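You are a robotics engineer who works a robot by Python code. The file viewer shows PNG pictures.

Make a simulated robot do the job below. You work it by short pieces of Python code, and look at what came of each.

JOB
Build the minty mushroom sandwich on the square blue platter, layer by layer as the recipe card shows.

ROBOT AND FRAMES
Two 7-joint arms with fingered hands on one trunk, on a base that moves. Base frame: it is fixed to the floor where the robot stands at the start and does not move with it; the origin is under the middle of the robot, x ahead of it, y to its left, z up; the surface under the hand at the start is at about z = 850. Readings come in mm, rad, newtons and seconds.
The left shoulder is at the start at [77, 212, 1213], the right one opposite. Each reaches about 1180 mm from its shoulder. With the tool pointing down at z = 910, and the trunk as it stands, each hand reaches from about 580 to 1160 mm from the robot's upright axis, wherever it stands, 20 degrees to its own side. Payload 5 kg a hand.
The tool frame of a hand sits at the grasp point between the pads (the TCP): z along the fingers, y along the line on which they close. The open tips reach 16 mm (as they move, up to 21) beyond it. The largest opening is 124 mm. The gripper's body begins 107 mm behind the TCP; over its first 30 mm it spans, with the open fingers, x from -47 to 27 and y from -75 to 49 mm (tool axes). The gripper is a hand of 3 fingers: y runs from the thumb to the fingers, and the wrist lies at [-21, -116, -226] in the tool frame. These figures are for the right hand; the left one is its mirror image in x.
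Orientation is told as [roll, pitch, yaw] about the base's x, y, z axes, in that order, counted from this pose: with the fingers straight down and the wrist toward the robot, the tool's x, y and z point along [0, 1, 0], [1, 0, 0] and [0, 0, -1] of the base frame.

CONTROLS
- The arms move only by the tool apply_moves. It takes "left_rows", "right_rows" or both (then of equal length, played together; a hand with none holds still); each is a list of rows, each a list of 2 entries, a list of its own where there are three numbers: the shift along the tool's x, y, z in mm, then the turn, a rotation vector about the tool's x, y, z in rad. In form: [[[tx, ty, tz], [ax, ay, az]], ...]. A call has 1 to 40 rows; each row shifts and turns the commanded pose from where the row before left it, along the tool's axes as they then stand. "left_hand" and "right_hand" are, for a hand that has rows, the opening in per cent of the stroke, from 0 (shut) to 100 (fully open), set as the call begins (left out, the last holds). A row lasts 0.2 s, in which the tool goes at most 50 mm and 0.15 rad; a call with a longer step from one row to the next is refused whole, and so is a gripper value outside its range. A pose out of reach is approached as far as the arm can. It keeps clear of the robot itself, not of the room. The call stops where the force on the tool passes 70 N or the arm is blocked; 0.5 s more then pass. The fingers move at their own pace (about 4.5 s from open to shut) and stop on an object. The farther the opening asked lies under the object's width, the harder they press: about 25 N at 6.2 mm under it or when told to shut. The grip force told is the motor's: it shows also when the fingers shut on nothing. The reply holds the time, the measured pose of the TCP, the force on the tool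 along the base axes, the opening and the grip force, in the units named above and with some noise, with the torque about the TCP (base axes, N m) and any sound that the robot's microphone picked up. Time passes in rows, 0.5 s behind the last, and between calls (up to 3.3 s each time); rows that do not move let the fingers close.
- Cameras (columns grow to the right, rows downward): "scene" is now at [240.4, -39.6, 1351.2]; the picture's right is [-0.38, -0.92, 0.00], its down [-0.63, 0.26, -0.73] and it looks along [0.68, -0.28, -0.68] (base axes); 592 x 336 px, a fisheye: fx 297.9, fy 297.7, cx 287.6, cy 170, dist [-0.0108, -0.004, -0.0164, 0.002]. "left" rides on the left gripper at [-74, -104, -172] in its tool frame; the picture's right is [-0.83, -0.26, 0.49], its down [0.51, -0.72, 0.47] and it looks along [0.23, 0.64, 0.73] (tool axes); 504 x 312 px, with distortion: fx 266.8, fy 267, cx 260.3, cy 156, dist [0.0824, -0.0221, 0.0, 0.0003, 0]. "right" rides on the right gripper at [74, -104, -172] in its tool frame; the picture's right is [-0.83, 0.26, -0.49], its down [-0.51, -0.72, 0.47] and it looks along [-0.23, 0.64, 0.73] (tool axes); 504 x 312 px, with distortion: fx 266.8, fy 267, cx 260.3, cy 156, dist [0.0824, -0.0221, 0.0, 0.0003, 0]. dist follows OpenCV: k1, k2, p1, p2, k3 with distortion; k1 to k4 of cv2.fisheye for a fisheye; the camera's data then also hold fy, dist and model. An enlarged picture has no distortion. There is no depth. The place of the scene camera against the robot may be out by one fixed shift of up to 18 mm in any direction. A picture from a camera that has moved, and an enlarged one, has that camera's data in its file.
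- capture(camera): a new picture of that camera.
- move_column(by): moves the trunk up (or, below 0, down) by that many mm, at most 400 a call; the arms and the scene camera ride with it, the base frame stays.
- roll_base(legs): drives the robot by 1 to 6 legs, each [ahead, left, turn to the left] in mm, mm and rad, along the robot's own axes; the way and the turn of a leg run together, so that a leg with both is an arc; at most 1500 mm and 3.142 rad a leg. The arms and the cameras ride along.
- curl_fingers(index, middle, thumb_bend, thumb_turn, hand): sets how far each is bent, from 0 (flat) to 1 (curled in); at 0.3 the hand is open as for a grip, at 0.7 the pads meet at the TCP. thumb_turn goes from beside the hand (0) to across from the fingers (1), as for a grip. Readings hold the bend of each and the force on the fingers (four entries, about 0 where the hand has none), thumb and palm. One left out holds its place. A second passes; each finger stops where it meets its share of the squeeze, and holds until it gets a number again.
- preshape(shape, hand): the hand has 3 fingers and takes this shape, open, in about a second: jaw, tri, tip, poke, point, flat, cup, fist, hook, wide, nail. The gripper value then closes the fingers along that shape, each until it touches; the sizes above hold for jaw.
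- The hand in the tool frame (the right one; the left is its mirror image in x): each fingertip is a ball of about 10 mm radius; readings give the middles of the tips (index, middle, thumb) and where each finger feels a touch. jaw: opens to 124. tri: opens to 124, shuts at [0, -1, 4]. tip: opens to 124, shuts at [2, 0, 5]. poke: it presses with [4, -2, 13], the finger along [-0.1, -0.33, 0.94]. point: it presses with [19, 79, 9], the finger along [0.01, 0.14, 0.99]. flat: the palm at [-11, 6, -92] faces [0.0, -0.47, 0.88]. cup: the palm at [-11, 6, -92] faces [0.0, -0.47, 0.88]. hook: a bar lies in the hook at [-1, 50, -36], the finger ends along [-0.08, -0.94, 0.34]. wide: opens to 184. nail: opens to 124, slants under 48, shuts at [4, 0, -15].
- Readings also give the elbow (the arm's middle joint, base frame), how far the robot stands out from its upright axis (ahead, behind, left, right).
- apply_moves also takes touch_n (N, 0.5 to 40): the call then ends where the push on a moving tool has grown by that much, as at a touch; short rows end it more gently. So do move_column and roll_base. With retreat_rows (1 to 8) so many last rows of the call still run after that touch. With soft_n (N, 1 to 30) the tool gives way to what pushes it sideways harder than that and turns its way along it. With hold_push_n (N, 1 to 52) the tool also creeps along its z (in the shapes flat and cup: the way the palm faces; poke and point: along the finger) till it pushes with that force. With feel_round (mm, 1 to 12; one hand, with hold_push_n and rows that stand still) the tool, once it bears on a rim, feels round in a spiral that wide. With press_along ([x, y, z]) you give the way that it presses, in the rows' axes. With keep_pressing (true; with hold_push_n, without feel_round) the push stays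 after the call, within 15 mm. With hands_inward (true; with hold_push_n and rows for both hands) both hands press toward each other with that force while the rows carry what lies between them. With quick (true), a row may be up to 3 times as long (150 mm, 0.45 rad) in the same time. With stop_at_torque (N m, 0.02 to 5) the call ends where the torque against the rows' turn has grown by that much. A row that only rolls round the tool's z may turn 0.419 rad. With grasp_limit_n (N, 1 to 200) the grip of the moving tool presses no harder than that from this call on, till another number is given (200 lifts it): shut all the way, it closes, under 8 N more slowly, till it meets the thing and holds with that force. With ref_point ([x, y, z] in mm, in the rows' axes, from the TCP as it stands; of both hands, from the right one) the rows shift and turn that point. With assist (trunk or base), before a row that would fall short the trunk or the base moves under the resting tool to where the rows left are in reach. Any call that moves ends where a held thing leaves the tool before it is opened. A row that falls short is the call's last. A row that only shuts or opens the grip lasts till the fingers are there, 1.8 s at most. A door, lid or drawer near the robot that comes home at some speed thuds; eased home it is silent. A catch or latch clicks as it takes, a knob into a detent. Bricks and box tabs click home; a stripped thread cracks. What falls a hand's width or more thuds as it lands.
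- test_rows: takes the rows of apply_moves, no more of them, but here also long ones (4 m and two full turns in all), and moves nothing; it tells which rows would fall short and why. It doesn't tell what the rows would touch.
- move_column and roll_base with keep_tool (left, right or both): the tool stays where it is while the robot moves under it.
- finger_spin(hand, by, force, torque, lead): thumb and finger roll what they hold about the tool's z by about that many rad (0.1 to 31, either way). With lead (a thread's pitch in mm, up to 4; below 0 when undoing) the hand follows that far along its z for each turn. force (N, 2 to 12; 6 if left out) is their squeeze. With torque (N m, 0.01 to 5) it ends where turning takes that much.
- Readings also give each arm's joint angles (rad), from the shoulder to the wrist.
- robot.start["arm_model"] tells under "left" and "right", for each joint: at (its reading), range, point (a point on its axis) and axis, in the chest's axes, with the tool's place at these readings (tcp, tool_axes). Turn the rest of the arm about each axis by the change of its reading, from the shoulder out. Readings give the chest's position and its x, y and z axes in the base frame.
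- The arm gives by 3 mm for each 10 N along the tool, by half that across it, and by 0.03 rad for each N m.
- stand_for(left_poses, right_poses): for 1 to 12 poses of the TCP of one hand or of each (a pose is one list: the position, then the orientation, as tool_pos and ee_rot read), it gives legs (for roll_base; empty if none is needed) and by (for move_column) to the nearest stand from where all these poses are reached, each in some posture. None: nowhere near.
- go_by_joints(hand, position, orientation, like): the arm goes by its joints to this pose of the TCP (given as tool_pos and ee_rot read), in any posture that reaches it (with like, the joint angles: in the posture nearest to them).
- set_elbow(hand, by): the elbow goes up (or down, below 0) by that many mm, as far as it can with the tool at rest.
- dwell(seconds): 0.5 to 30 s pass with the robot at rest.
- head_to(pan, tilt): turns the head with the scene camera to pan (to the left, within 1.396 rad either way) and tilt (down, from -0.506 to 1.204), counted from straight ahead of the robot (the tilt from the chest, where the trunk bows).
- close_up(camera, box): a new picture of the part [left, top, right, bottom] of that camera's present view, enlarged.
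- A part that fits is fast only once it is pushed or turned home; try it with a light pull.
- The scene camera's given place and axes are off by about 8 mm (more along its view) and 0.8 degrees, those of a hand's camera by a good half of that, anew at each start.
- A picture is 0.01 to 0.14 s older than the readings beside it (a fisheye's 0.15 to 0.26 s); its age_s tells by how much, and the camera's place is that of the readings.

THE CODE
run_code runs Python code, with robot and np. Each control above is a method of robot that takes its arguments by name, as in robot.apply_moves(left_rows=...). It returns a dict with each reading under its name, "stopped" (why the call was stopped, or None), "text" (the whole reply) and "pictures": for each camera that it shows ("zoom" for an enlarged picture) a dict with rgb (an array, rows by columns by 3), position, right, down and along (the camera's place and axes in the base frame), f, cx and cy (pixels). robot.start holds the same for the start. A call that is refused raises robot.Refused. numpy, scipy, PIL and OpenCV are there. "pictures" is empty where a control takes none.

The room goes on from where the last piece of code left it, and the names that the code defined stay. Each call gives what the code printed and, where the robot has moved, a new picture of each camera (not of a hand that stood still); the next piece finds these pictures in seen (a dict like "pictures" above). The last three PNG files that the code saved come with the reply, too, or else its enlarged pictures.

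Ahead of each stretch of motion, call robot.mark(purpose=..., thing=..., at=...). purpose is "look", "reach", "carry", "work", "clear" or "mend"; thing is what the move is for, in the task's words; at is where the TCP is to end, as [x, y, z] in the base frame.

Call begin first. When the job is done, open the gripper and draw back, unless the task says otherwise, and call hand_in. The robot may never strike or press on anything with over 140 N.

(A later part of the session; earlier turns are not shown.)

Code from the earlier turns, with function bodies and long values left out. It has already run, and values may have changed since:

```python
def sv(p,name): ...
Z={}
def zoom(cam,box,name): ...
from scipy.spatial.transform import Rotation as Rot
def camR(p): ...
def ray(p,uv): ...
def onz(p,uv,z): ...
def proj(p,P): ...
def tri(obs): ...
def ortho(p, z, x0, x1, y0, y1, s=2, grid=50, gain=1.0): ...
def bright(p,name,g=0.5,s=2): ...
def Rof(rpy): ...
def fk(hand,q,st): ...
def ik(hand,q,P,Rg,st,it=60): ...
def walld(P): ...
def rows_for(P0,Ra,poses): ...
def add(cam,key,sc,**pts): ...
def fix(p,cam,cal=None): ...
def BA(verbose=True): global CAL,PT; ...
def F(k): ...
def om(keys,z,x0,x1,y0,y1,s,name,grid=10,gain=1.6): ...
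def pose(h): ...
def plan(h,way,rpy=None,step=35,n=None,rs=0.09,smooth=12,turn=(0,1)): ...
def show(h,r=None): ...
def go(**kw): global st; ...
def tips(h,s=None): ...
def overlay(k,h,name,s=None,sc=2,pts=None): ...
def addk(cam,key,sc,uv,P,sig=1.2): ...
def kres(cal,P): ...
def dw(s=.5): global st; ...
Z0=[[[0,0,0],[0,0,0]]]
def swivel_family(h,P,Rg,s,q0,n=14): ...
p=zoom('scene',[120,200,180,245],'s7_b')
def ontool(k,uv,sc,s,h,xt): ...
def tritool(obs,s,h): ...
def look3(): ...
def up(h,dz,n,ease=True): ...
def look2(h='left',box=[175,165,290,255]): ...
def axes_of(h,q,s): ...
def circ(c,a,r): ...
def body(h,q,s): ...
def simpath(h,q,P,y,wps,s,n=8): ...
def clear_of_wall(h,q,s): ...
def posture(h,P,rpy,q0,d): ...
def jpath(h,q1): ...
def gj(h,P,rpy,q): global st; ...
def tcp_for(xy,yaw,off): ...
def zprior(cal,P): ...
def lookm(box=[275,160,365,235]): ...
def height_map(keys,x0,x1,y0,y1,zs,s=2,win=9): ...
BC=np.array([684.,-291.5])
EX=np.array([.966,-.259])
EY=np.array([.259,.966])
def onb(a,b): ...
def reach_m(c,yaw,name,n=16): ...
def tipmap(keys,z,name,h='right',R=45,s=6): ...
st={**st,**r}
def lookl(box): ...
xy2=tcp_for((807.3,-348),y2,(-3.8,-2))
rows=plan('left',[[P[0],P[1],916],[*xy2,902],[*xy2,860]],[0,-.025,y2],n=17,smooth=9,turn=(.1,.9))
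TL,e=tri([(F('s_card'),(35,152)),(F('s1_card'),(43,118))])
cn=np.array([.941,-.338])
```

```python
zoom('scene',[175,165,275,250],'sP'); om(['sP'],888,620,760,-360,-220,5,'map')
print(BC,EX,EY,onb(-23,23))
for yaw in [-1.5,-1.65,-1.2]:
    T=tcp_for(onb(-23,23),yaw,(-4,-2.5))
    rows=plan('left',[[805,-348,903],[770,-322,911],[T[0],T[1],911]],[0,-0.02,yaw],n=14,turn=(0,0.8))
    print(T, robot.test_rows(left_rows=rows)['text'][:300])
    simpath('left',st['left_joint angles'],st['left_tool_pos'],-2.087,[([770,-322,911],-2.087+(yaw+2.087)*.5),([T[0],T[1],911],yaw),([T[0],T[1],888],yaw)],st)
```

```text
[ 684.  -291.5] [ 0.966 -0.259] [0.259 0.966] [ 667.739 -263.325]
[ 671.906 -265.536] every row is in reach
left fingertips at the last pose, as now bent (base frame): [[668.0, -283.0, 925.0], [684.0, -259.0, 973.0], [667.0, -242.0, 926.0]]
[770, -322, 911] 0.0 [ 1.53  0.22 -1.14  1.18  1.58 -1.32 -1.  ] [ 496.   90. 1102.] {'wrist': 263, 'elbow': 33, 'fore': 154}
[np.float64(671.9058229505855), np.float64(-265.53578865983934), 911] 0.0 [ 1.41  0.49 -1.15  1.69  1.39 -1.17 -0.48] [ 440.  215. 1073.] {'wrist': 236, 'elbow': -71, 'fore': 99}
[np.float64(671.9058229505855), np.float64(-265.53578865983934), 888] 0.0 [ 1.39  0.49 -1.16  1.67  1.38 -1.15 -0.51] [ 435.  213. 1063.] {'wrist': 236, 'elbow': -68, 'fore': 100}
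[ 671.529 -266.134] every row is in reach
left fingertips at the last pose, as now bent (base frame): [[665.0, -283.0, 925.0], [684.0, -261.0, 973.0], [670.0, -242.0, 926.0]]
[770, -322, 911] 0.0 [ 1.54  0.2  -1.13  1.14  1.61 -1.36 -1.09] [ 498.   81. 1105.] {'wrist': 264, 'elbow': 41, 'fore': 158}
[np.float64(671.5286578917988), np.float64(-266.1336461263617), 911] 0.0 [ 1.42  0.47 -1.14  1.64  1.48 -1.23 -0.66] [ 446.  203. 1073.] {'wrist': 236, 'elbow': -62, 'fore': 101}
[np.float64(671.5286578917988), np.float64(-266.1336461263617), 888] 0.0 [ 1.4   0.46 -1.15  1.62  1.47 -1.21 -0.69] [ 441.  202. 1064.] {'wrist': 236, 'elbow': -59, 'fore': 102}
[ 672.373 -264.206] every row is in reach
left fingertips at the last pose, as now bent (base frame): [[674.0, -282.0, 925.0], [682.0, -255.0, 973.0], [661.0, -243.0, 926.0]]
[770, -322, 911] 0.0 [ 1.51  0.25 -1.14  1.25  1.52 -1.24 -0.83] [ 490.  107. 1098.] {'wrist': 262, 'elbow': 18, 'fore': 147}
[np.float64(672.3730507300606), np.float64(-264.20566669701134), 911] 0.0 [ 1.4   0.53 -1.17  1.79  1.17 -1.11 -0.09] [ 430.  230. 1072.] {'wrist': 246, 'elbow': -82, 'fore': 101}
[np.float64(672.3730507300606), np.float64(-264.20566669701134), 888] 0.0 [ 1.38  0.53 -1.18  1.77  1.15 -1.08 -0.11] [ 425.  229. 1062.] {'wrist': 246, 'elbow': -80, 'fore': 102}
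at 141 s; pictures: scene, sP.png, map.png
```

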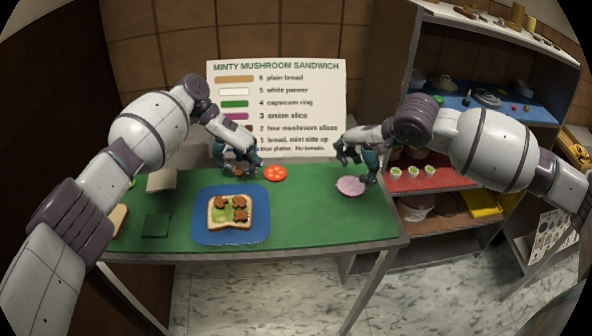

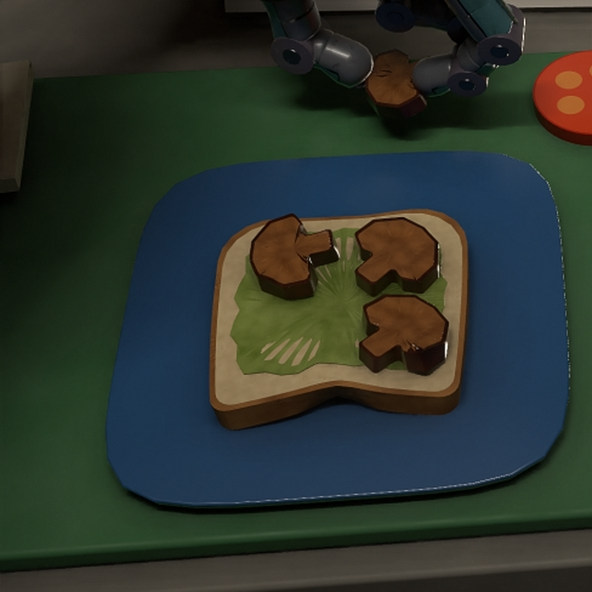

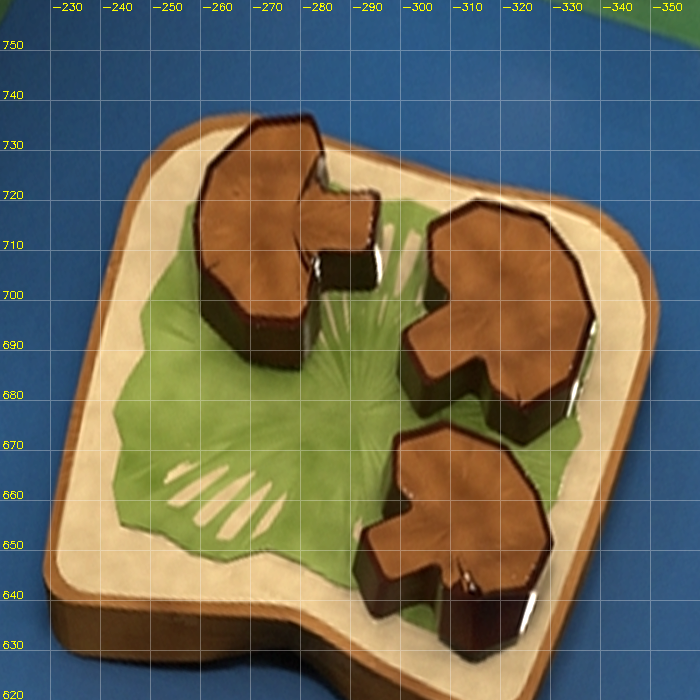

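```python
print(walld(np.array(st['left_elbow'])), clear_of_wall('left',np.array(st['left_joint angles']),st))
print(st['chest position'],st['chest axes'],st['robot x, y, heading'])
print([j['range'] for j in robot.start['arm_model']['left']['joints']] if 'joints' in robot.start['arm_model']['left'] else robot.start['arm_model']['left'])
for yaw in [-1.5,-1.2,-0.9]:
    fam=swivel_family('left',[672,-265,900],Rof([0,0,yaw]),st,np.array([1.41,0.49,-1.15,1.69,1.39,-1.17,-0.48]),n=12)
    print(yaw)
    for o in fam: print('  ',o[0].round(2),o[1][3].round(0),round(float(walld(o[1][3]))))
```

```text
224.01614249703405 {'wrist': 284, 'elbow': 136, 'fore': 209}
[42.0, -195.3, 1296.6] [[0.9238, 0.0028, -0.3829], [-0.003, 1.0, 0.0], [0.3829, 0.0011, 0.9238]] [1.9, -199.3, 0.006]
{'at': [1.50709, -0.39916, 0.02164, 1.67133, -0.42342, -2.00783, -0.06493], 'range': [[-1.15192, 2.96706], [-0.40143, 2.56563], [-2.56563, 2.56563], [0.03491, 2.51327], [-2.86234, 2.86234], [-2.00713, 2.00713], [-3.00197, 3.00197]], 'point': [[20.0, 127.9, 0.0], [20.0, 211.7, 0.0], [152.0, 156.0, -8.4], [462.5, 26.6, 7.8], [492.7, 21.1, 150.3], [486.5, 38.7, 450.0], [536.8, 38.7, 427.7]], 'axis': [[0.0, -1.0, 0.0], [0.0636, 0.0, 0.998], [-0.9196, 0.3886, 0.0586], [-0.3863, -0.9212, 0.0463], [0.0207, -0.0588, -0.9981], [0.0267, -0.9979, 0.0594], [-0.9143, -0.0003, 0.4051]], 'slides': [False, False, False, False, False, False, False], 'tcp': [697.3, 17.4, 309.3], 'tool_axes': [[-0.0004, 1.0, -0.0001], [0.8737, 0.0004, 0.4864], [0.4864, 0.0001, -0.8737]]}
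-1.5
   [ 1.75  0.55 -1.62  1.68  1.65 -0.83 -0.47] [ 476.  236. 1195.] -15
   [ 1.8   0.54 -1.7   1.68  1.69 -0.78 -0.48] [ 481.  235. 1216.] -14
   [ 1.69  0.55 -1.54  1.68  1.6  -0.89 -0.47] [ 470.  236. 1173.] -13
   [ 1.86  0.54 -1.77  1.68  1.75 -0.73 -0.49] [ 485.  232. 1236.] -13
   [ 1.63  0.54 -1.46  1.68  1.56 -0.94 -0.47] [ 464.  235. 1152.] -10
   [ 1.91  0.52 -1.85  1.68  1.8  -0.68 -0.51] [ 490.  227. 1257.] -10
   [ 1.57  0.54 -1.39  1.68  1.51 -0.99 -0.47] [ 458.  232. 1131.] -6
   [ 1.96  0.51 -1.92  1.68  1.86 -0.63 -0.53] [ 493.  222. 1277.] -5
   [ 1.51  0.53 -1.31  1.68  1.47 -1.05 -0.48] [ 451.  228. 1110.] 0
   [ 2.01  0.49 -1.99  1.68  1.92 -0.58 -0.56] [ 497.  215. 1296.] 0
   [ 1.46  0.51 -1.23  1.68  1.43 -1.1  -0.48] [ 444.  222. 1089.] 8
   [ 1.4   0.49 -1.15  1.68  1.39 -1.16 -0.49] [ 437.  214. 1068.] 17
   [ 1.4   0.49 -1.15  1.68  1.39 -1.16 -0.49] [ 437.  214. 1068.] 17
   [ 1.35  0.47 -1.08  1.68  1.34 -1.22 -0.51] [ 429.  205. 1048.] 28
   [ 1.3   0.44 -1.    1.68  1.3  -1.27 -0.52] [ 421.  194. 1028.] 41
   [ 1.25  0.41 -0.93  1.68  1.26 -1.33 -0.54] [ 413.  182. 1009.] 55
   [ 1.2   0.37 -0.85  1.68  1.21 -1.39 -0.56] [404. 167. 991.] 72
   [ 1.16  0.34 -0.78  1.68  1.16 -1.44 -0.58] [396. 151. 974.] 90
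   [ 1.11  0.29 -0.72  1.68  1.12 -1.5  -0.61] [387. 133. 958.] 109
   [ 1.08  0.25 -0.65  1.68  1.07 -1.55 -0.64] [378. 114. 943.] 130
   [ 1.04  0.2  -0.58  1.68  1.01 -1.61 -0.67] [369.  93. 930.] 152
   [ 1.01  0.15 -0.52  1.68  0.96 -1.66 -0.71] [360.  71. 919.] 176
   [ 0.98  0.1  -0.46  1.68  0.9  -1.71 -0.74] [352.  48. 910.] 200
   [ 0.96  0.04 -0.4   1.68  0.84 -1.76 -0.78] [344.  25. 902.] 225
-1.2
   [ 1.75  0.58 -1.64  1.78  1.33 -0.78  0.03] [ 469.  249. 1196.] -25
   [ 1.81  0.57 -1.72  1.78  1.36 -0.73  0.05] [ 475.  247. 1218.] -24
   [ 1.68  0.58 -1.56  1.78  1.3  -0.84  0.01] [ 463.  249. 1173.] -24
   [ 1.87  0.56 -1.8   1.78  1.39 -0.67  0.07] [ 480.  243. 1241.] -22
   [ 1.62  0.58 -1.48  1.78  1.27 -0.89 -0.01] [ 456.  248. 1151.] -21
   [ 1.93  0.55 -1.88  1.78  1.42 -0.62  0.09] [ 485.  238. 1263.] -19
   [ 1.56  0.57 -1.4   1.78  1.25 -0.95 -0.03] [ 450.  246. 1129.] -16
   [ 1.99  0.53 -1.95  1.78  1.45 -0.56  0.1 ] [ 489.  231. 1286.] -13
   [ 1.5   0.56 -1.32  1.78  1.22 -1.   -0.05] [ 442.  241. 1107.] -10
   [ 2.05  0.51 -2.03  1.78  1.48 -0.5   0.11] [ 493.  222. 1309.] -6
   [ 1.44  0.54 -1.24  1.78  1.19 -1.05 -0.07] [ 435.  236. 1085.] -3
   [ 1.38  0.52 -1.16  1.78  1.16 -1.11 -0.1 ] [ 426.  228. 1063.] 7
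   [ 1.38  0.52 -1.16  1.78  1.16 -1.11 -0.1 ] [ 426.  228. 1063.] 7
   [ 1.32  0.5  -1.09  1.78  1.12 -1.16 -0.13] [ 418.  219. 1042.] 18
   [ 1.27  0.47 -1.01  1.78  1.09 -1.21 -0.16] [ 409.  208. 1021.] 31
   [ 1.21  0.44 -0.94  1.78  1.06 -1.27 -0.19] [ 400.  195. 1001.] 46
   [ 1.16  0.4  -0.86  1.78  1.02 -1.32 -0.22] [391. 180. 982.] 63
   [ 1.12  0.36 -0.79  1.78  0.98 -1.38 -0.26] [381. 163. 964.] 82
   [ 1.07  0.32 -0.73  1.78  0.94 -1.43 -0.29] [371. 145. 947.] 102
   [ 1.03  0.27 -0.66  1.78  0.89 -1.48 -0.33] [361. 125. 932.] 124
   [ 1.    0.22 -0.6   1.78  0.85 -1.53 -0.38] [351. 103. 918.] 148
   [ 0.96  0.17 -0.54  1.78  0.8  -1.58 -0.42] [341.  80. 906.] 172
   [ 0.93  0.12 -0.48  1.78  0.75 -1.63 -0.47] [332.  56. 896.] 198
   [ 0.9   0.06 -0.42  1.78  0.7  -1.67 -0.52] [323.  32. 888.] 224
-0.9
   [ 1.72  0.58 -1.63  1.86  1.01 -0.87  0.53] [ 466.  251. 1187.] -26
   [ 1.79  0.58 -1.71  1.86  1.02 -0.82  0.57] [ 472.  249. 1210.] -26
   [ 1.66  0.58 -1.55  1.86  1.   -0.92  0.49] [ 459.  251. 1164.] -24
   [ 1.85  0.57 -1.78  1.86  1.03 -0.77  0.61] [ 478.  245. 1234.] -24
   [ 1.6   0.58 -1.47  1.86  0.98 -0.96  0.45] [ 452.  250. 1142.] -21
   [ 1.91  0.55 -1.86  1.86  1.04 -0.72  0.66] [ 483.  240. 1257.] -20
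   [ 1.53  0.57 -1.39  1.86  0.97 -1.01  0.41] [ 445.  247. 1119.] -16
   [ 1.97  0.54 -1.94  1.86  1.04 -0.67  0.7 ] [ 487.  234. 1280.] -15
   [ 1.47  0.56 -1.31  1.86  0.95 -1.06  0.37] [ 437.  243. 1096.] -10
   [ 2.03  0.52 -2.01  1.86  1.04 -0.62  0.75] [ 492.  225. 1302.] -8
   [ 1.41  0.54 -1.23  1.86  0.92 -1.11  0.33] [ 428.  236. 1074.] -2
   [ 1.35  0.52 -1.16  1.86  0.9  -1.15  0.29] [ 419.  228. 1052.] 9
   [ 1.35  0.52 -1.16  1.86  0.9  -1.15  0.29] [ 419.  228. 1052.] 9
   [ 1.29  0.5  -1.08  1.86  0.88 -1.2   0.25] [ 410.  219. 1030.] 20
   [ 1.23  0.47 -1.01  1.86  0.85 -1.25  0.21] [ 400.  207. 1009.] 34
   [ 1.18  0.44 -0.94  1.86  0.82 -1.3   0.16] [389. 194. 989.] 50
   [ 1.13  0.4  -0.87  1.86  0.79 -1.34  0.12] [379. 178. 969.] 68
   [ 1.08  0.36 -0.8   1.86  0.75 -1.39  0.07] [368. 161. 951.] 87
   [ 1.03  0.31 -0.73  1.86  0.72 -1.43  0.02] [357. 142. 934.] 109
   [ 0.99  0.27 -0.67  1.86  0.68 -1.48 -0.03] [346. 121. 918.] 132
   [ 0.95  0.21 -0.61  1.86  0.64 -1.52 -0.09] [334.  99. 904.] 156
   [ 0.92  0.16 -0.55  1.86  0.59 -1.56 -0.14] [323.  75. 892.] 182
   [ 0.88  0.1  -0.49  1.86  0.54 -1.6  -0.2 ] [313.  50. 883.] 209
   [ 0.85  0.05 -0.43  1.86  0.5  -1.63 -0.26] [302.  25. 875.] 237
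at 141 s; pictures: none, as the robot has not moved
```

```python
T4=tcp_for((668,-264),-1.5,(-4,-2.5))
robot.mark(purpose='carry',thing='mushroom slice 4 of 4',at=[float(T4[0]),float(T4[1]),888])
simpath('left',st['left_joint angles'],st['left_tool_pos'],-2.087,[([783,-332,911],-1.6)],st)
r=go(left_rows=plan('left',[[806,-349,903],[783,-332,911]],[0,-0.02,-1.6],n=8)); show('left')
print(walld(np.array(st['left_elbow'])), clear_of_wall('left',np.array(st['left_joint angles']),st))
```

```text
[783, -332, 911] 0.0 [ 1.53  0.23 -1.15  1.21  1.51 -1.22 -0.8 ] [ 495.   94. 1102.] {'wrist': 268, 'elbow': 29, 'fore': 155}
t 143.5 stopped None
  tool_pos [783.8, -332.6, 910.8]
  ee_rot [0.001, -0.022, -1.602]
  force [-1.5, -1.2, -0.5]
  gripper_width 19.2
  grasp_force 2.0
  finger forces [0.1, 0.0, 0.1, 0.1, 0.0, 0.0]
  fingertips [[-5.2, 17.8, -14.5], [12.3, -4.0, -62.8], [-3.0, -22.6, -15.9]]
  joint angles [1.518, 0.23, -1.138, 1.203, 1.52, -1.211, -0.82]
  elbow [493.2, 95.4, 1098.0]
  >> left joints allow a turn about the tool's z of: [1.222, -4.014]
115.96632515586572 {'wrist': 264, 'elbow': 28, 'fore': 153}
at 143 s; pictures: scene, left
```

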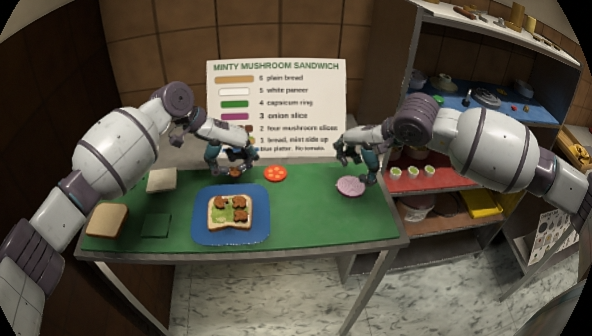

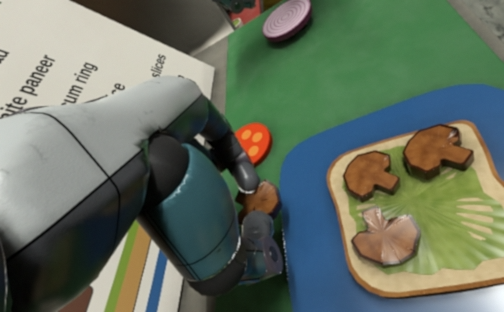

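```python
q1=posture('left',[T4[0],T4[1],911],[0,-0.02,-1.5],np.array([1.04,0.2,-0.58,1.68,1.01,-1.61,-0.67]),150)
print(q1.round(2))
for o in jpath('left',q1): print(o)
fam=swivel_family('left',st['left_tool_pos'],Rof(st['left_ee_rot']),st,np.array(st['left_joint angles']),n=14)
for o in fam: print('  ',o[0].round(2),o[1][3].round(0),round(float(walld(o[1][3]))))
```

```text
[ 1.04  0.2  -0.57  1.69  1.03 -1.61 -0.67]
([785.0, -333.0, 911.0], {'wrist': 264, 'elbow': 28, 'fore': 153})
([751.0, -339.0, 909.0], {'wrist': 276, 'elbow': 32, 'fore': 164})
([724.0, -336.0, 910.0], {'wrist': 279, 'elbow': 38, 'fore': 170})
([703.0, -322.0, 912.0], {'wrist': 272, 'elbow': 45, 'fore': 170})
([687.0, -299.0, 912.0], {'wrist': 256, 'elbow': 55, 'fore': 165})
([672.0, -266.0, 911.0], {'wrist': 232, 'elbow': 66, 'fore': 156})
   [ 1.77  0.28 -1.6   1.21  1.92 -0.94 -0.86] [ 520.  117. 1200.] 88
   [ 1.81  0.28 -1.67  1.21  1.99 -0.9  -0.88] [ 523.  116. 1216.] 88
   [ 1.73  0.28 -1.52  1.21  1.85 -0.98 -0.85] [ 517.  117. 1183.] 89
   [ 1.86  0.28 -1.74  1.21  2.07 -0.86 -0.91] [ 526.  114. 1233.] 89
   [ 1.69  0.28 -1.45  1.21  1.78 -1.03 -0.83] [ 513.  115. 1165.] 91
   [ 1.89  0.27 -1.81  1.21  2.14 -0.83 -0.94] [ 528.  111. 1248.] 91
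   [ 1.93  0.26 -1.88  1.21  2.22 -0.79 -0.97] [ 530.  107. 1264.] 95
   [ 1.64  0.27 -1.37  1.21  1.72 -1.07 -0.82] [ 508.  113. 1148.] 95
   [ 1.97  0.25 -1.94  1.21  2.3  -0.76 -1.01] [ 532.  102. 1278.] 99
   [ 1.6   0.26 -1.29  1.21  1.65 -1.12 -0.82] [ 503.  108. 1131.] 101
   [ 2.    0.23 -2.01  1.21  2.38 -0.73 -1.05] [ 533.   96. 1292.] 105
   [ 1.56  0.25 -1.21  1.21  1.58 -1.16 -0.82] [ 498.  103. 1115.] 107
   [ 2.03  0.22 -2.07  1.21  2.47 -0.71 -1.09] [ 534.   89. 1306.] 111
   [ 1.52  0.23 -1.14  1.21  1.52 -1.21 -0.82] [ 493.   96. 1098.] 116
   [ 1.52  0.23 -1.14  1.21  1.52 -1.21 -0.82] [ 493.   96. 1098.] 116
   [ 1.48  0.21 -1.06  1.21  1.46 -1.26 -0.82] [ 487.   88. 1083.] 125
   [ 1.44  0.19 -0.98  1.21  1.39 -1.31 -0.83] [ 481.   78. 1068.] 136
   [ 1.4   0.16 -0.91  1.21  1.33 -1.35 -0.84] [ 475.   67. 1053.] 148
   [ 1.36  0.13 -0.83  1.21  1.26 -1.4  -0.85] [ 468.   55. 1040.] 162
   [ 1.33  0.1  -0.76  1.21  1.2  -1.45 -0.87] [ 461.   41. 1028.] 177
   [ 1.3   0.07 -0.69  1.21  1.13 -1.49 -0.89] [ 455.   26. 1017.] 193
   [ 1.27  0.03 -0.61  1.21  1.06 -1.54 -0.91] [ 448.   11. 1007.] 210
   [ 1.25 -0.01 -0.54  1.21  1.   -1.58 -0.94] [441.  -6. 999.] 227
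   [ 1.23 -0.05 -0.47  1.21  0.93 -1.62 -0.97] [434. -23. 992.] 246
   [ 1.21 -0.09 -0.4   1.21  0.86 -1.66 -1.  ] [428. -40. 987.] 264
   [ 1.19 -0.13 -0.33  1.21  0.78 -1.7  -1.03] [422. -58. 983.] 283
   [ 1.18 -0.18 -0.27  1.21  0.71 -1.73 -1.07] [416. -77. 981.] 303
   [ 1.16 -0.22 -0.2   1.21  0.64 -1.76 -1.11] [410. -95. 981.] 322
at 143 s; pictures: none, as the robot has not moved
```

```python
gj('left',[T4[0],T4[1],910],[0,-0.02,-1.5],q1); show('left'); print(clear_of_wall('left',np.array(st['left_joint angles']),st))
lookl([175,150,275,235])
```

```text
t 145.7 stopped None
  tool_pos [672.2, -266.3, 910.4]
  ee_rot [0.007, -0.02, -1.502]
  force [1.0, -0.6, 0.6]
  gripper_width 19.2
  grasp_force 2.1
  finger forces [0.0, 0.1, 0.1, 0.0, 0.0, 0.0]
  fingertips [[-5.0, 18.0, -14.7], [12.3, -4.0, -62.8], [-3.0, -22.6, -15.9]]
  joint angles [1.051, 0.206, -0.581, 1.691, 1.037, -1.599, -0.665]
  elbow [368.3, 96.8, 934.6]
{'wrist': 232, 'elbow': 61, 'fore': 154}
at 146 s; pictures: scene, left, s14.png, a.png, b.png
```

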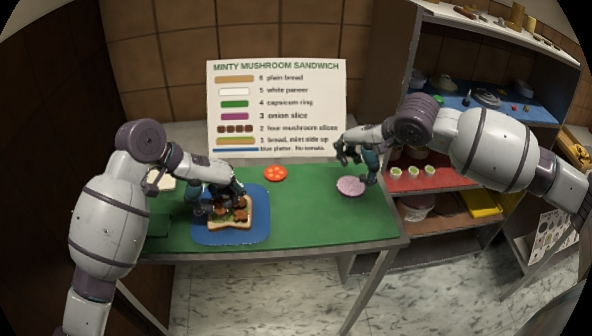

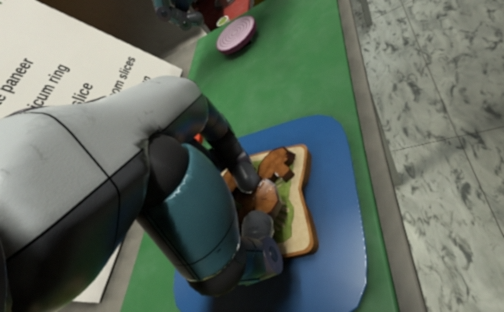

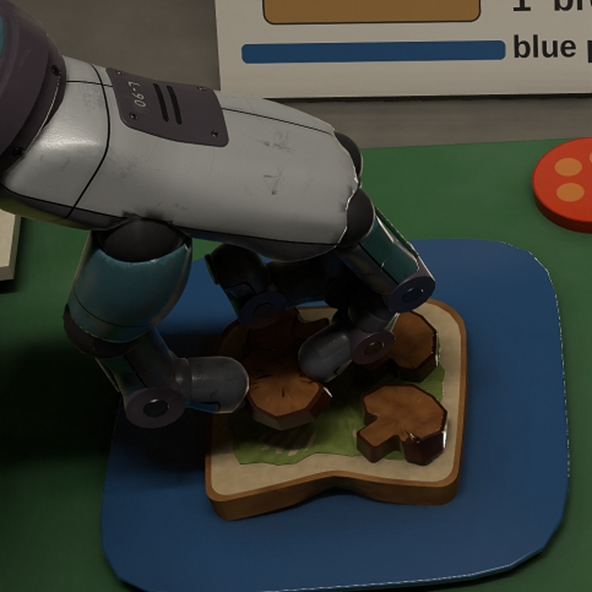

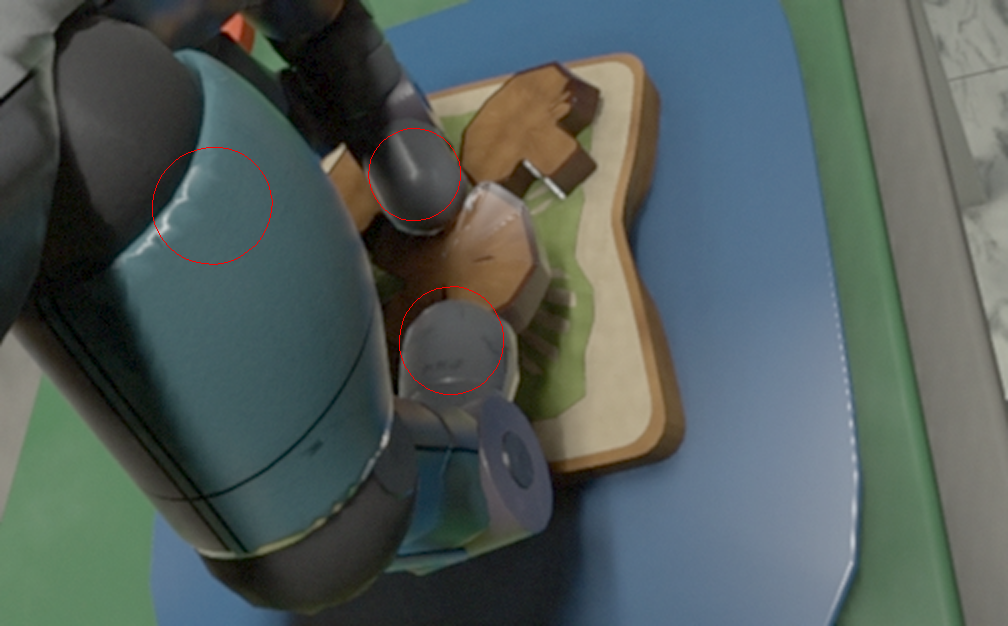

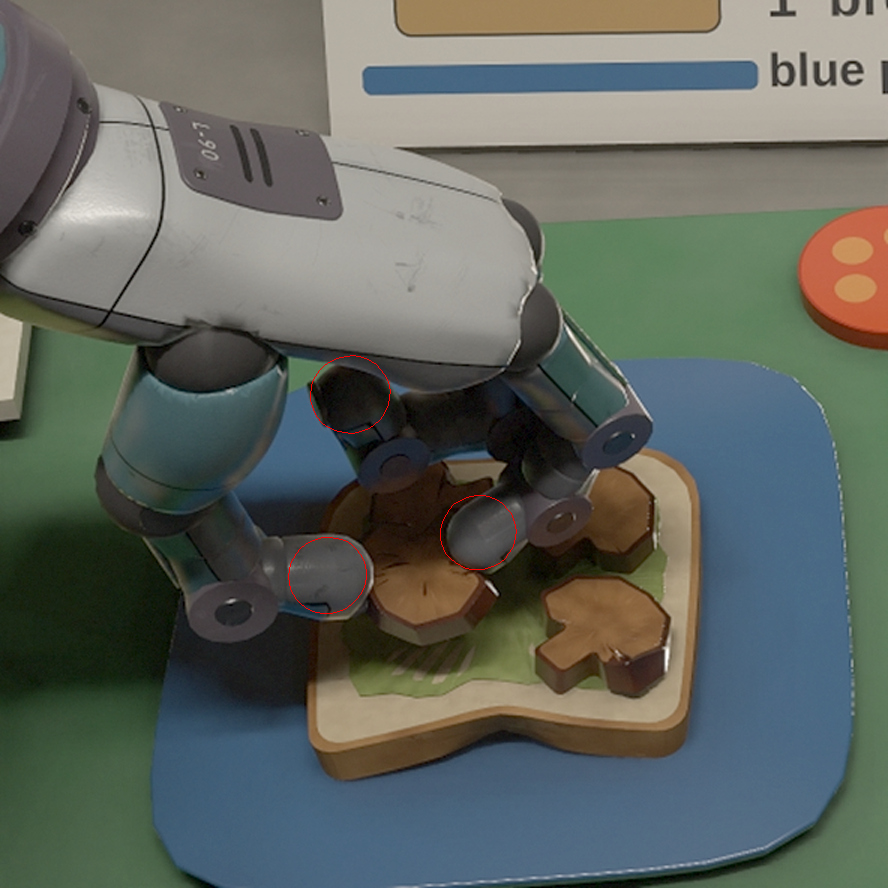

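```python
om(['s14','l14'],915,630,720,-310,-220,6,'map'); om(['s14','l14'],910,630,720,-310,-220,6,'map2')
```

```text
at 146 s; pictures: map.png, map2.png
```

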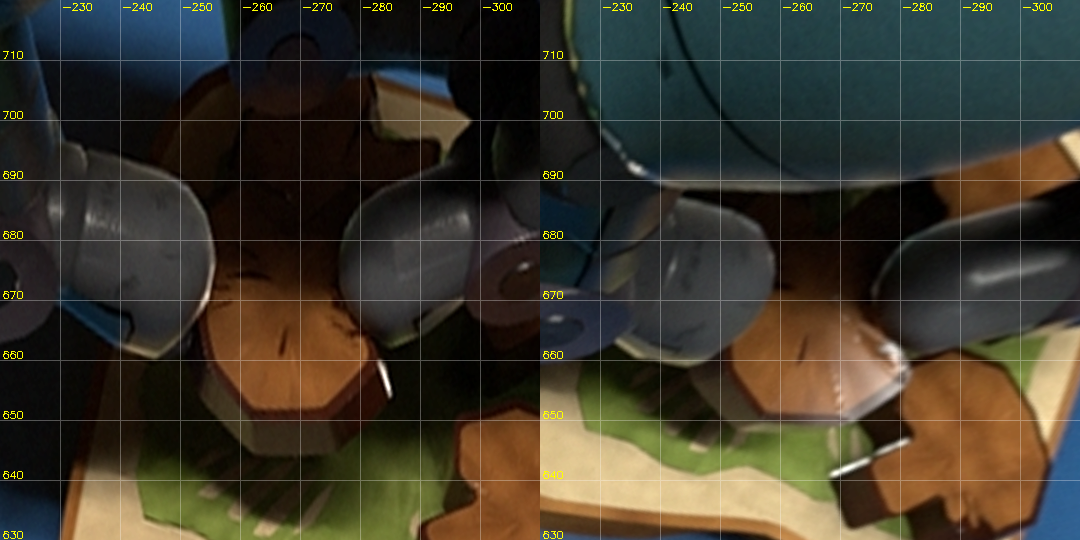

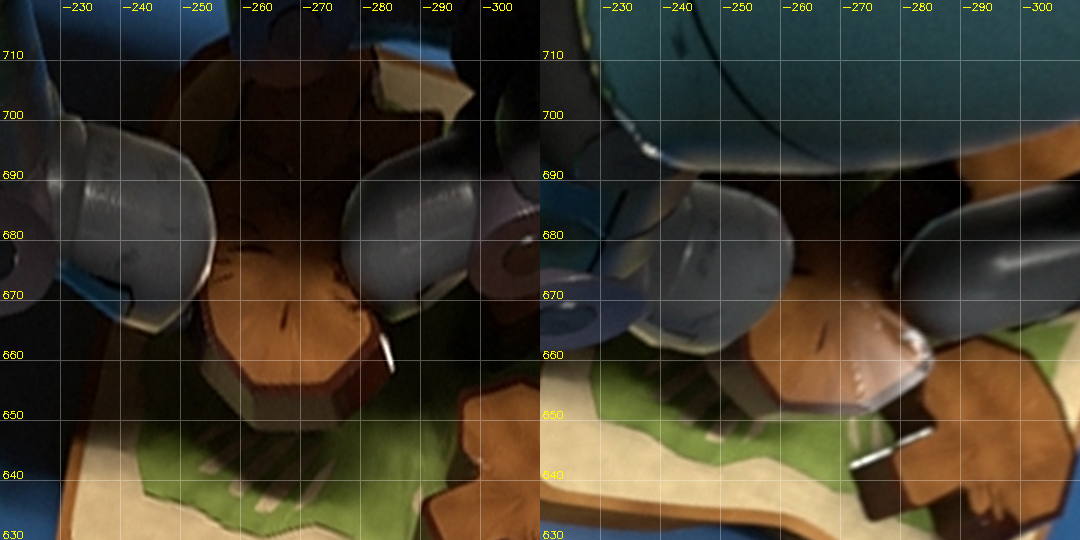

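```python
robot.mark(purpose='carry',thing='mushroom slice 4 of 4',at=[668.5,-263,888])
r=go(left_rows=plan('left',[[669,-263.3,899],[668.5,-263,888]],[0,-0.02,-1.5],n=6,smooth=4)); show('left')
robot.mark(purpose='clear',thing='mushroom slice 4 of 4',at=[668.5,-263,918])
r=go(left_rows=Z0*3,left_hand=35); show('left')
lookl([175,150,275,235])
```

```text
t 147.1 stopped None
  tool_pos [668.2, -262.2, 888.0]
  ee_rot [-0.005, -0.016, -1.502]
  force [0.2, 0.0, -0.2]
  gripper_width 19.2
  grasp_force 2.3
  finger forces [0.1, 0.0, 0.0, 0.0, 0.0, 0.0]
  fingertips [[-5.0, 18.0, -14.7], [12.3, -4.0, -62.8], [-3.0, -22.6, -15.9]]
  joint angles [1.026, 0.216, -0.59, 1.679, 1.031, -1.58, -0.684]
  elbow [361.5, 102.7, 924.4]
  >> left joints allow a turn about the tool's z of: [2.618, -2.443]
t 148.5 stopped None
  tool_pos [668.2, -262.4, 888.4]
  ee_rot [-0.003, -0.016, -1.502]
  force [-0.4, 0.0, -0.6]
  gripper_width 42.4
  grasp_force 0.1
  finger forces [0.0, 0.0, 0.1, 0.0, 0.0, 0.0]
  fingertips [[-3.1, 30.6, -13.7], [12.2, -5.3, -57.0], [-2.1, -31.5, -16.1]]
  joint angles [1.026, 0.216, -0.59, 1.681, 1.031, -1.58, -0.684]
  elbow [361.5, 102.7, 924.4]
  >> left_mean force: [-0.13, 0.2, -0.04]
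  >> right_mean force: [0.01, 0.19, -0.03]
  >> left joints allow a turn about the tool's z of: [2.618, -2.443]
at 149 s; pictures: scene, left, s14.png, a.png, b.png
```

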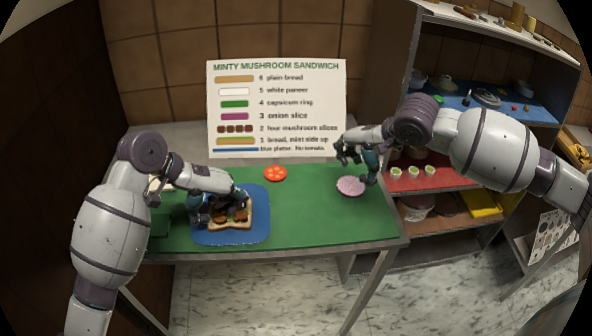

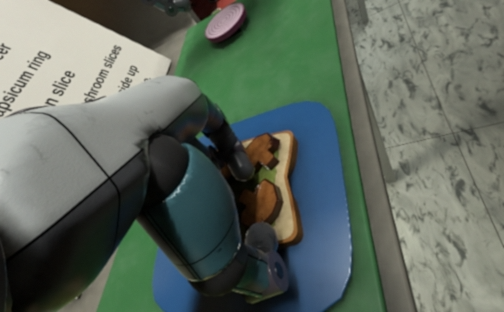

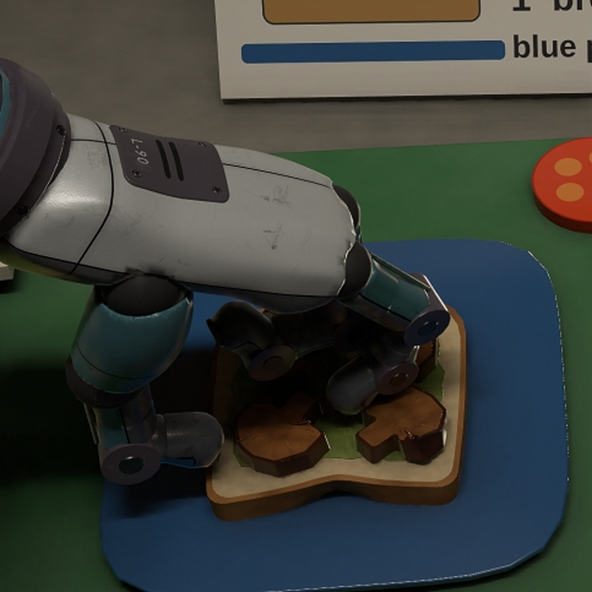

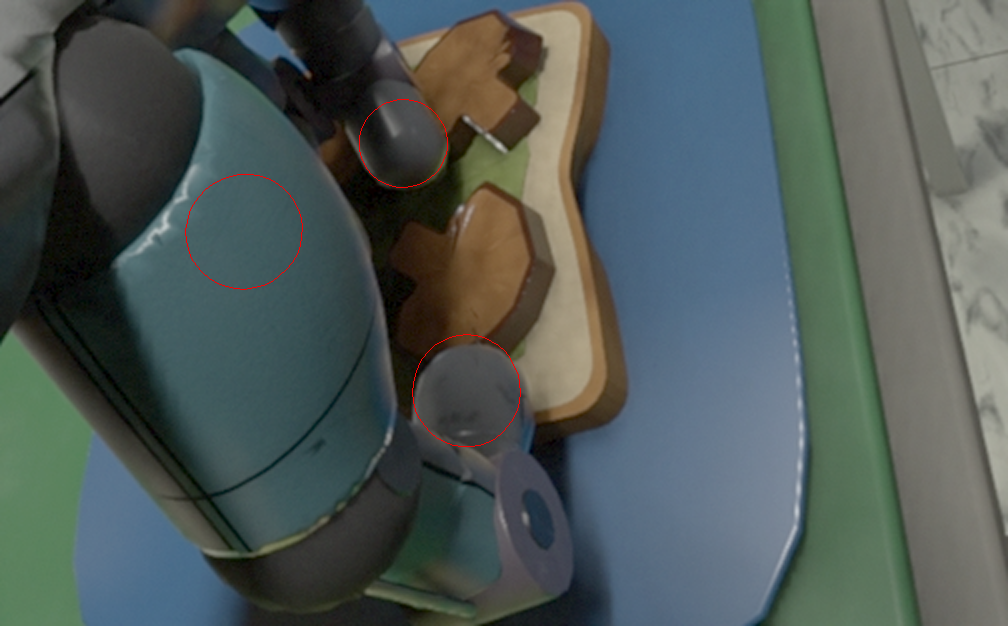

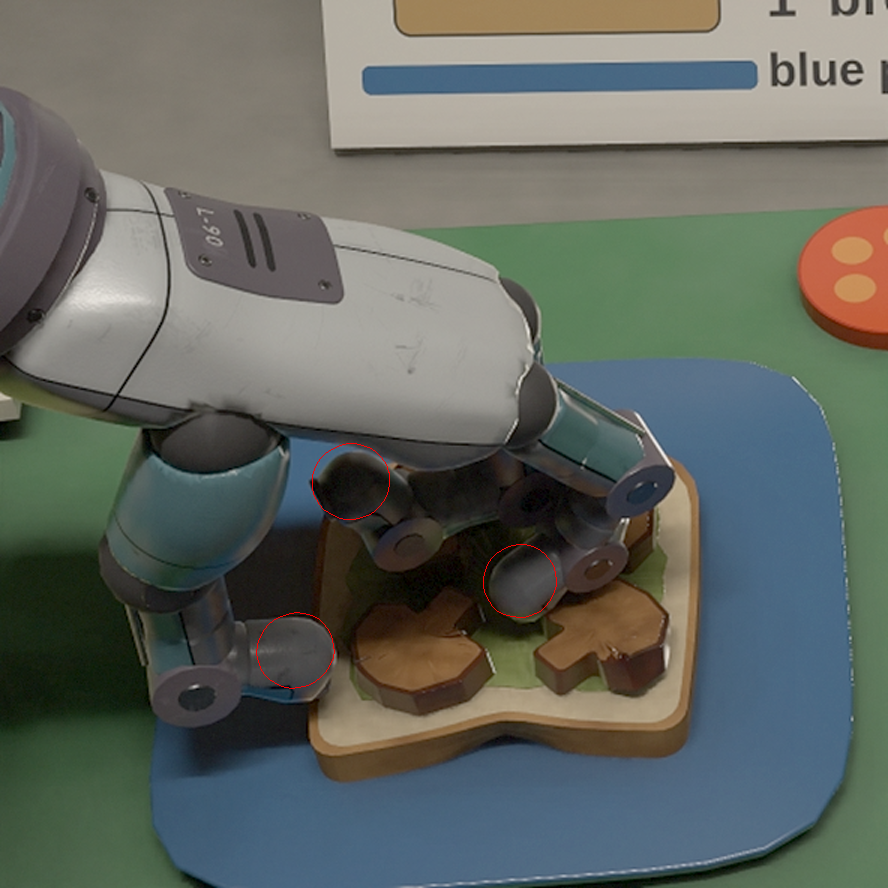

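```python
q=simpath('left',st['left_joint angles'],st['left_tool_pos'],-1.5,[([668,-262,915],-1.5),([720,-215,930],-1.2),([810,-115,935],-0.45),([880,-35,935],0.2),([904,-9,935],0.367)],st)
q=simpath('left',q,[904,-9,935],.367,[([904,-9,860],.367),([904,-9,940],.367),([800,-150,950],0),([684,-291,950],-0.3)],st)
print('alt: ring at yaw -69')
q=simpath('left',st['left_joint angles'],st['left_tool_pos'],-1.5,[([668,-262,915],-1.5),([720,-215,930],-1.45),([810,-115,935],-1.35),([904,-9,935],-1.204)],st)
q=simpath('left',q,[904,-9,935],-1.204,[([904,-9,860],-1.204),([904,-9,940],-1.204),([800,-150,950],-1.204),([684,-291,950],-1.204)],st)
```

```text
[668, -262, 915] 0.0 [ 1.06  0.21 -0.59  1.71  1.03 -1.62 -0.64] [374.  99. 935.] {'wrist': 234, 'elbow': 57, 'fore': 153}
[720, -215, 930] 0.0 [ 1.06  0.24 -0.51  1.7   0.92 -1.57 -0.46] [376. 116. 941.] {'wrist': 186, 'elbow': 41, 'fore': 118}
[810, -115, 935] 0.0 [ 1.05  0.26 -0.41  1.67  0.51 -1.52  0.05] [371. 127. 941.] {'wrist': 137, 'elbow': 33, 'fore': 83}
[880, -35, 935] 0.0 [ 1.11  0.21 -0.36  1.52  0.11 -1.57  0.5 ] [395. 103. 956.] {'wrist': 114, 'elbow': 51, 'fore': 77}
[904, -9, 935] 0.0 [ 1.15  0.19 -0.35  1.43  0.02 -1.58  0.61] [409.  95. 969.] {'wrist': 98, 'elbow': 54, 'fore': 69}
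[904, -9, 860] 0.0 [ 1.08  0.19 -0.36  1.37 -0.   -1.45  0.64] [387.  94. 946.] {'wrist': 98, 'elbow': 62, 'fore': 72}
[904, -9, 940] 0.0 [ 1.16  0.19 -0.35  1.44  0.02 -1.59  0.61] [411.  95. 971.] {'wrist': 98, 'elbow': 54, 'fore': 69}
[800, -150, 950] 0.0 [ 1.04  0.14 -0.46  1.73  0.13 -1.67  0.47] [374.  69. 929.] {'wrist': 223, 'elbow': 90, 'fore': 158}
[684, -291, 950] 0.0 [ 0.97  0.05 -0.63  1.92  0.16 -1.73  0.42] [344.  21. 902.] {'wrist': 352, 'elbow': 142, 'fore': 259}
alt: ring at yaw -69
[668, -262, 915] 0.0 [ 1.06  0.21 -0.59  1.71  1.03 -1.62 -0.64] [374.  99. 935.] {'wrist': 234, 'elbow': 57, 'fore': 153}
[720, -215, 930] 0.0 [ 1.12  0.24 -0.53  1.61  1.07 -1.62 -0.69] [393. 115. 958.] {'wrist': 175, 'elbow': 36, 'fore': 111}
[810, -115, 935] 0.0 [ 1.21  0.3  -0.46  1.38  1.1  -1.6  -0.82] [419. 145. 997.] {'wrist': 58, 'elbow': 0, 'fore': 26}
[904, -9, 935] 0.0 [ 1.36  0.33 -0.41  1.02  1.09 -1.52 -0.97] [ 455.  158. 1056.] {'wrist': -62, 'elbow': -23, 'fore': -58}
[904, -9, 860] 0.0 [ 1.31  0.31 -0.42  0.95  1.08 -1.43 -1.05] [ 444.  149. 1034.] {'wrist': -63, 'elbow': -11, 'fore': -53}
[904, -9, 940] 0.0 [ 1.36  0.33 -0.41  1.03  1.09 -1.53 -0.96] [ 456.  158. 1058.] {'wrist': -62, 'elbow': -24, 'fore': -58}
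[800, -150, 950] 0.0 [ 1.19  0.28 -0.47  1.48  1.01 -1.56 -0.62] [414. 133. 987.] {'wrist': 102, 'elbow': 13, 'fore': 58}
[684, -291, 950] 0.0 [ 1.08  0.17 -0.6   1.76  0.85 -1.59 -0.33] [384.  77. 940.] {'wrist': 268, 'elbow': 76, 'fore': 182}
at 149 s; pictures: none, as the robot has not moved
```

```python
def simrows(h,rows,every=3):
    P,R=pose(h); q=np.array(st[h+'_joint angles']); out=[]
    for i,(t,a) in enumerate(rows):
        P=P+R@np.array(t); R=R@Rot.from_rotvec(a).as_matrix(); q,e=ik(h,q,P,R,st)
        if i%every==0 or i==len(rows)-1: print(i,P.round(0),round(e,4),q.round(2),clear_of_wall(h,q,st) if h=='left' else '')
        out.append(min(clear_of_wall(h,q,st).values()))
    return min(out)
rows=plan('left',[[668,-262,918],[745,-235,928],[845,-140,935],[904,-9,935]],[0,-0.02,0.367],n=26,turn=(0.15,1),smooth=8)
m=simrows('left',rows); print(m,max(np.linalg.norm(r_[1]) for r_ in rows))
print(robot.test_rows(left_rows=rows)['text'][:200])
if m>35:
    robot.mark(purpose='reach',thing='capsicum ring',at=[904,-9,935])
    r=go(left_rows=rows); show('left'); print(clear_of_wall('left',np.array(st['left_joint angles']),st))
    zoom('scene',[175,165,275,250],'sP'); om(['sP'],891,620,760,-360,-220,5,'map')
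```

```text
0 [ 668. -262.  890.] 0.0 [ 1.03  0.22 -0.59  1.69  1.03 -1.58 -0.68] {'wrist': 230, 'elbow': 58, 'fore': 152}
3 [ 669. -262.  912.] 0.0 [ 1.05  0.21 -0.58  1.7   1.04 -1.61 -0.66] {'wrist': 229, 'elbow': 57, 'fore': 151}
6 [ 706. -249.  923.] 0.0 [ 1.09  0.21 -0.55  1.65  1.01 -1.59 -0.62] {'wrist': 209, 'elbow': 55, 'fore': 138}
9 [ 758. -223.  929.] 0.0 [ 1.11  0.21 -0.51  1.6   0.9  -1.53 -0.47] {'wrist': 183, 'elbow': 51, 'fore': 121}
12 [ 807. -177.  932.] 0.0 [ 1.11  0.23 -0.46  1.58  0.72 -1.47 -0.24] {'wrist': 154, 'elbow': 44, 'fore': 100}
15 [ 851. -127.  935.] 0.0 [ 1.11  0.22 -0.42  1.55  0.49 -1.45  0.04] {'wrist': 140, 'elbow': 44, 'fore': 89}
18 [875. -73. 935.] 0.0 [ 1.11  0.22 -0.39  1.54  0.27 -1.49  0.3 ] {'wrist': 124, 'elbow': 46, 'fore': 79}
21 [894. -32. 935.] 0.0 [ 1.13  0.2  -0.36  1.49  0.1  -1.53  0.51] {'wrist': 109, 'elbow': 51, 'fore': 74}
24 [903. -11. 935.] 0.0 [ 1.14  0.19 -0.35  1.45  0.01 -1.56  0.61] {'wrist': 101, 'elbow': 54, 'fore': 71}
25 [904.  -9. 935.] 0.0 [ 1.14  0.19 -0.35  1.45  0.01 -1.56  0.62] {'wrist': 101, 'elbow': 54, 'fore': 71}
44 0.12656221355180303
every row is in reach
left fingertips at the last pose, as now bent (base frame): [[933.0, 0.0, 947.0], [894.0, 1.0, 989.0], [874.0, -22.0, 948.0]]
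t 154.1 stopped None
  tool_pos [903.9, -8.2, 933.3]
  ee_rot [-0.004, -0.014, 0.37]
  force [0.1, -0.6, 0.2]
  gripper_width 42.4
  grasp_force 0.1
  finger forces [0.1, 0.1, 0.0, 0.0, 0.1, 0.0]
  fingertips [[-3.1, 30.6, -13.7], [12.2, -5.3, -57.0], [-3.1, -32.4, -15.9]]
  joint angles [1.159, 0.227, -0.403, 1.44, 0.058, -1.56, 0.665]
  elbow [408.1, 112.9, 973.1]
  >> left joints allow a turn about the tool's z of: [2.269, -1.92]
{'wrist': 100, 'elbow': 37, 'fore': 64}
at 154 s; pictures: scene, left, sP.png, map.png
```

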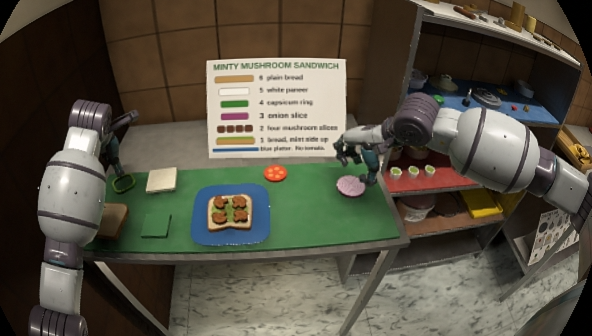

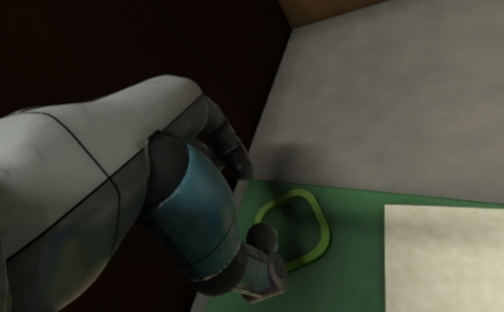

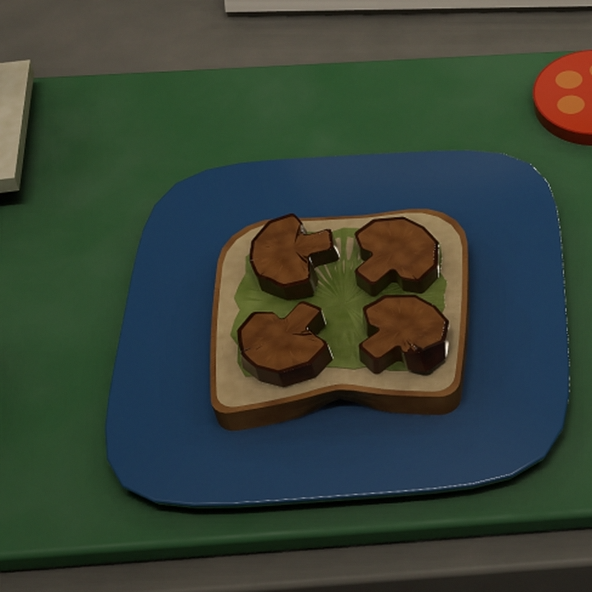

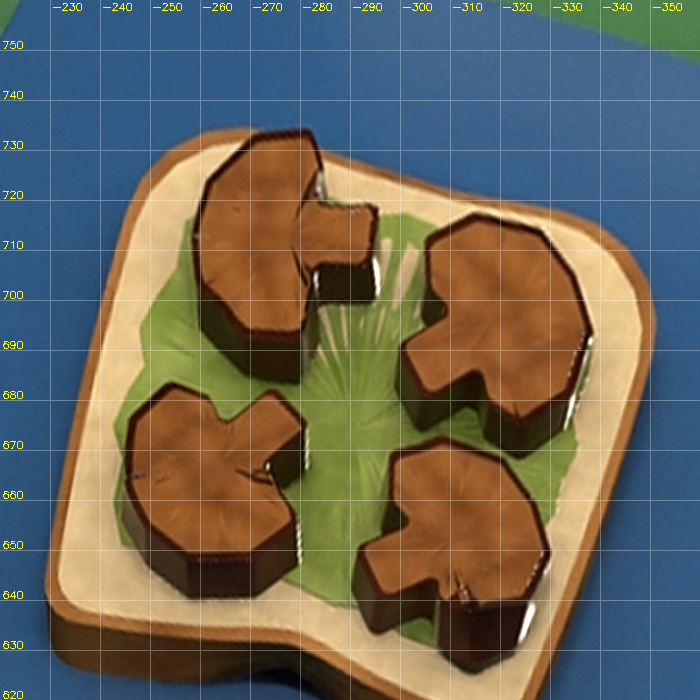

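```python
zoom('scene',[315,160,385,215],'sO'); p=robot.capture(camera='right')['pictures']['right']; Z['rO']=p; bright(p,'rO',.7,2)
om(['sO','rO'],880.5,600,710,-667,-557,5,'map')
```

```text
Traceback (most recent call last):
  File "code92", line 1, in <module>
    zoom('scene',[315,160,385,215],'sO'); p=robot.capture(camera='right')['pictures']['right']; Z['rO']=p; bright(p,'rO',.7,2)
                                                                                                           ~~~~~~^^^^^^^^^^^^^
  File "code5", line 3, in bright
    im=(255*(p['rgb']/255.)**g).astype(np.uint8); Image.fromarray(cv2.resize(im,None,fx=s,fy=s,interpolation=cv2.INTER_CUBIC)).save(name)
                                                  ~~~~~~~~~~~~~~~~~~~~~~~~~~~~~~~~~~~~~~~~~~~~~~~~~~~~~~~~~~~~~~~~~~~~~~~~~~~~~~~~~^^^^^^
ValueError: unknown file extension:
at 154 s; pictures: sO.png
```

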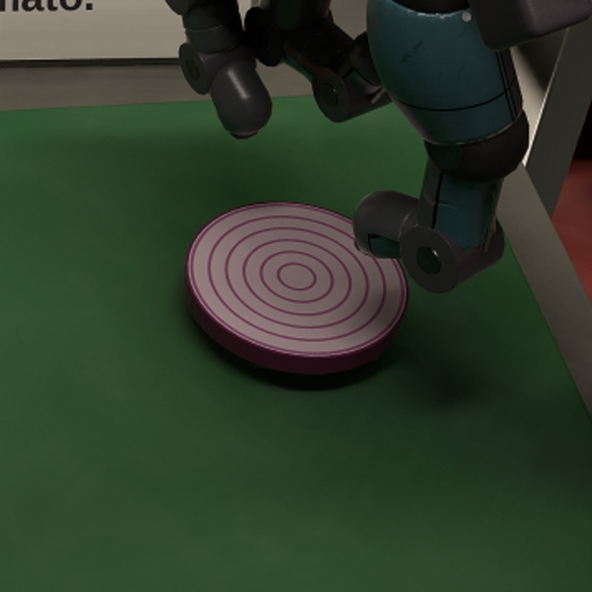

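```python
zoom('right',[170,160,300,290],'rO'); bright(Z['rO'],'rO.png',.5,1.5); bright(Z['sO'],'sO.png',.45,1.5)
om(['sO','rO'],880.5,600,710,-667,-557,5,'map')
```

```text
at 154 s; pictures: rO.png, sO.png, map.png
```

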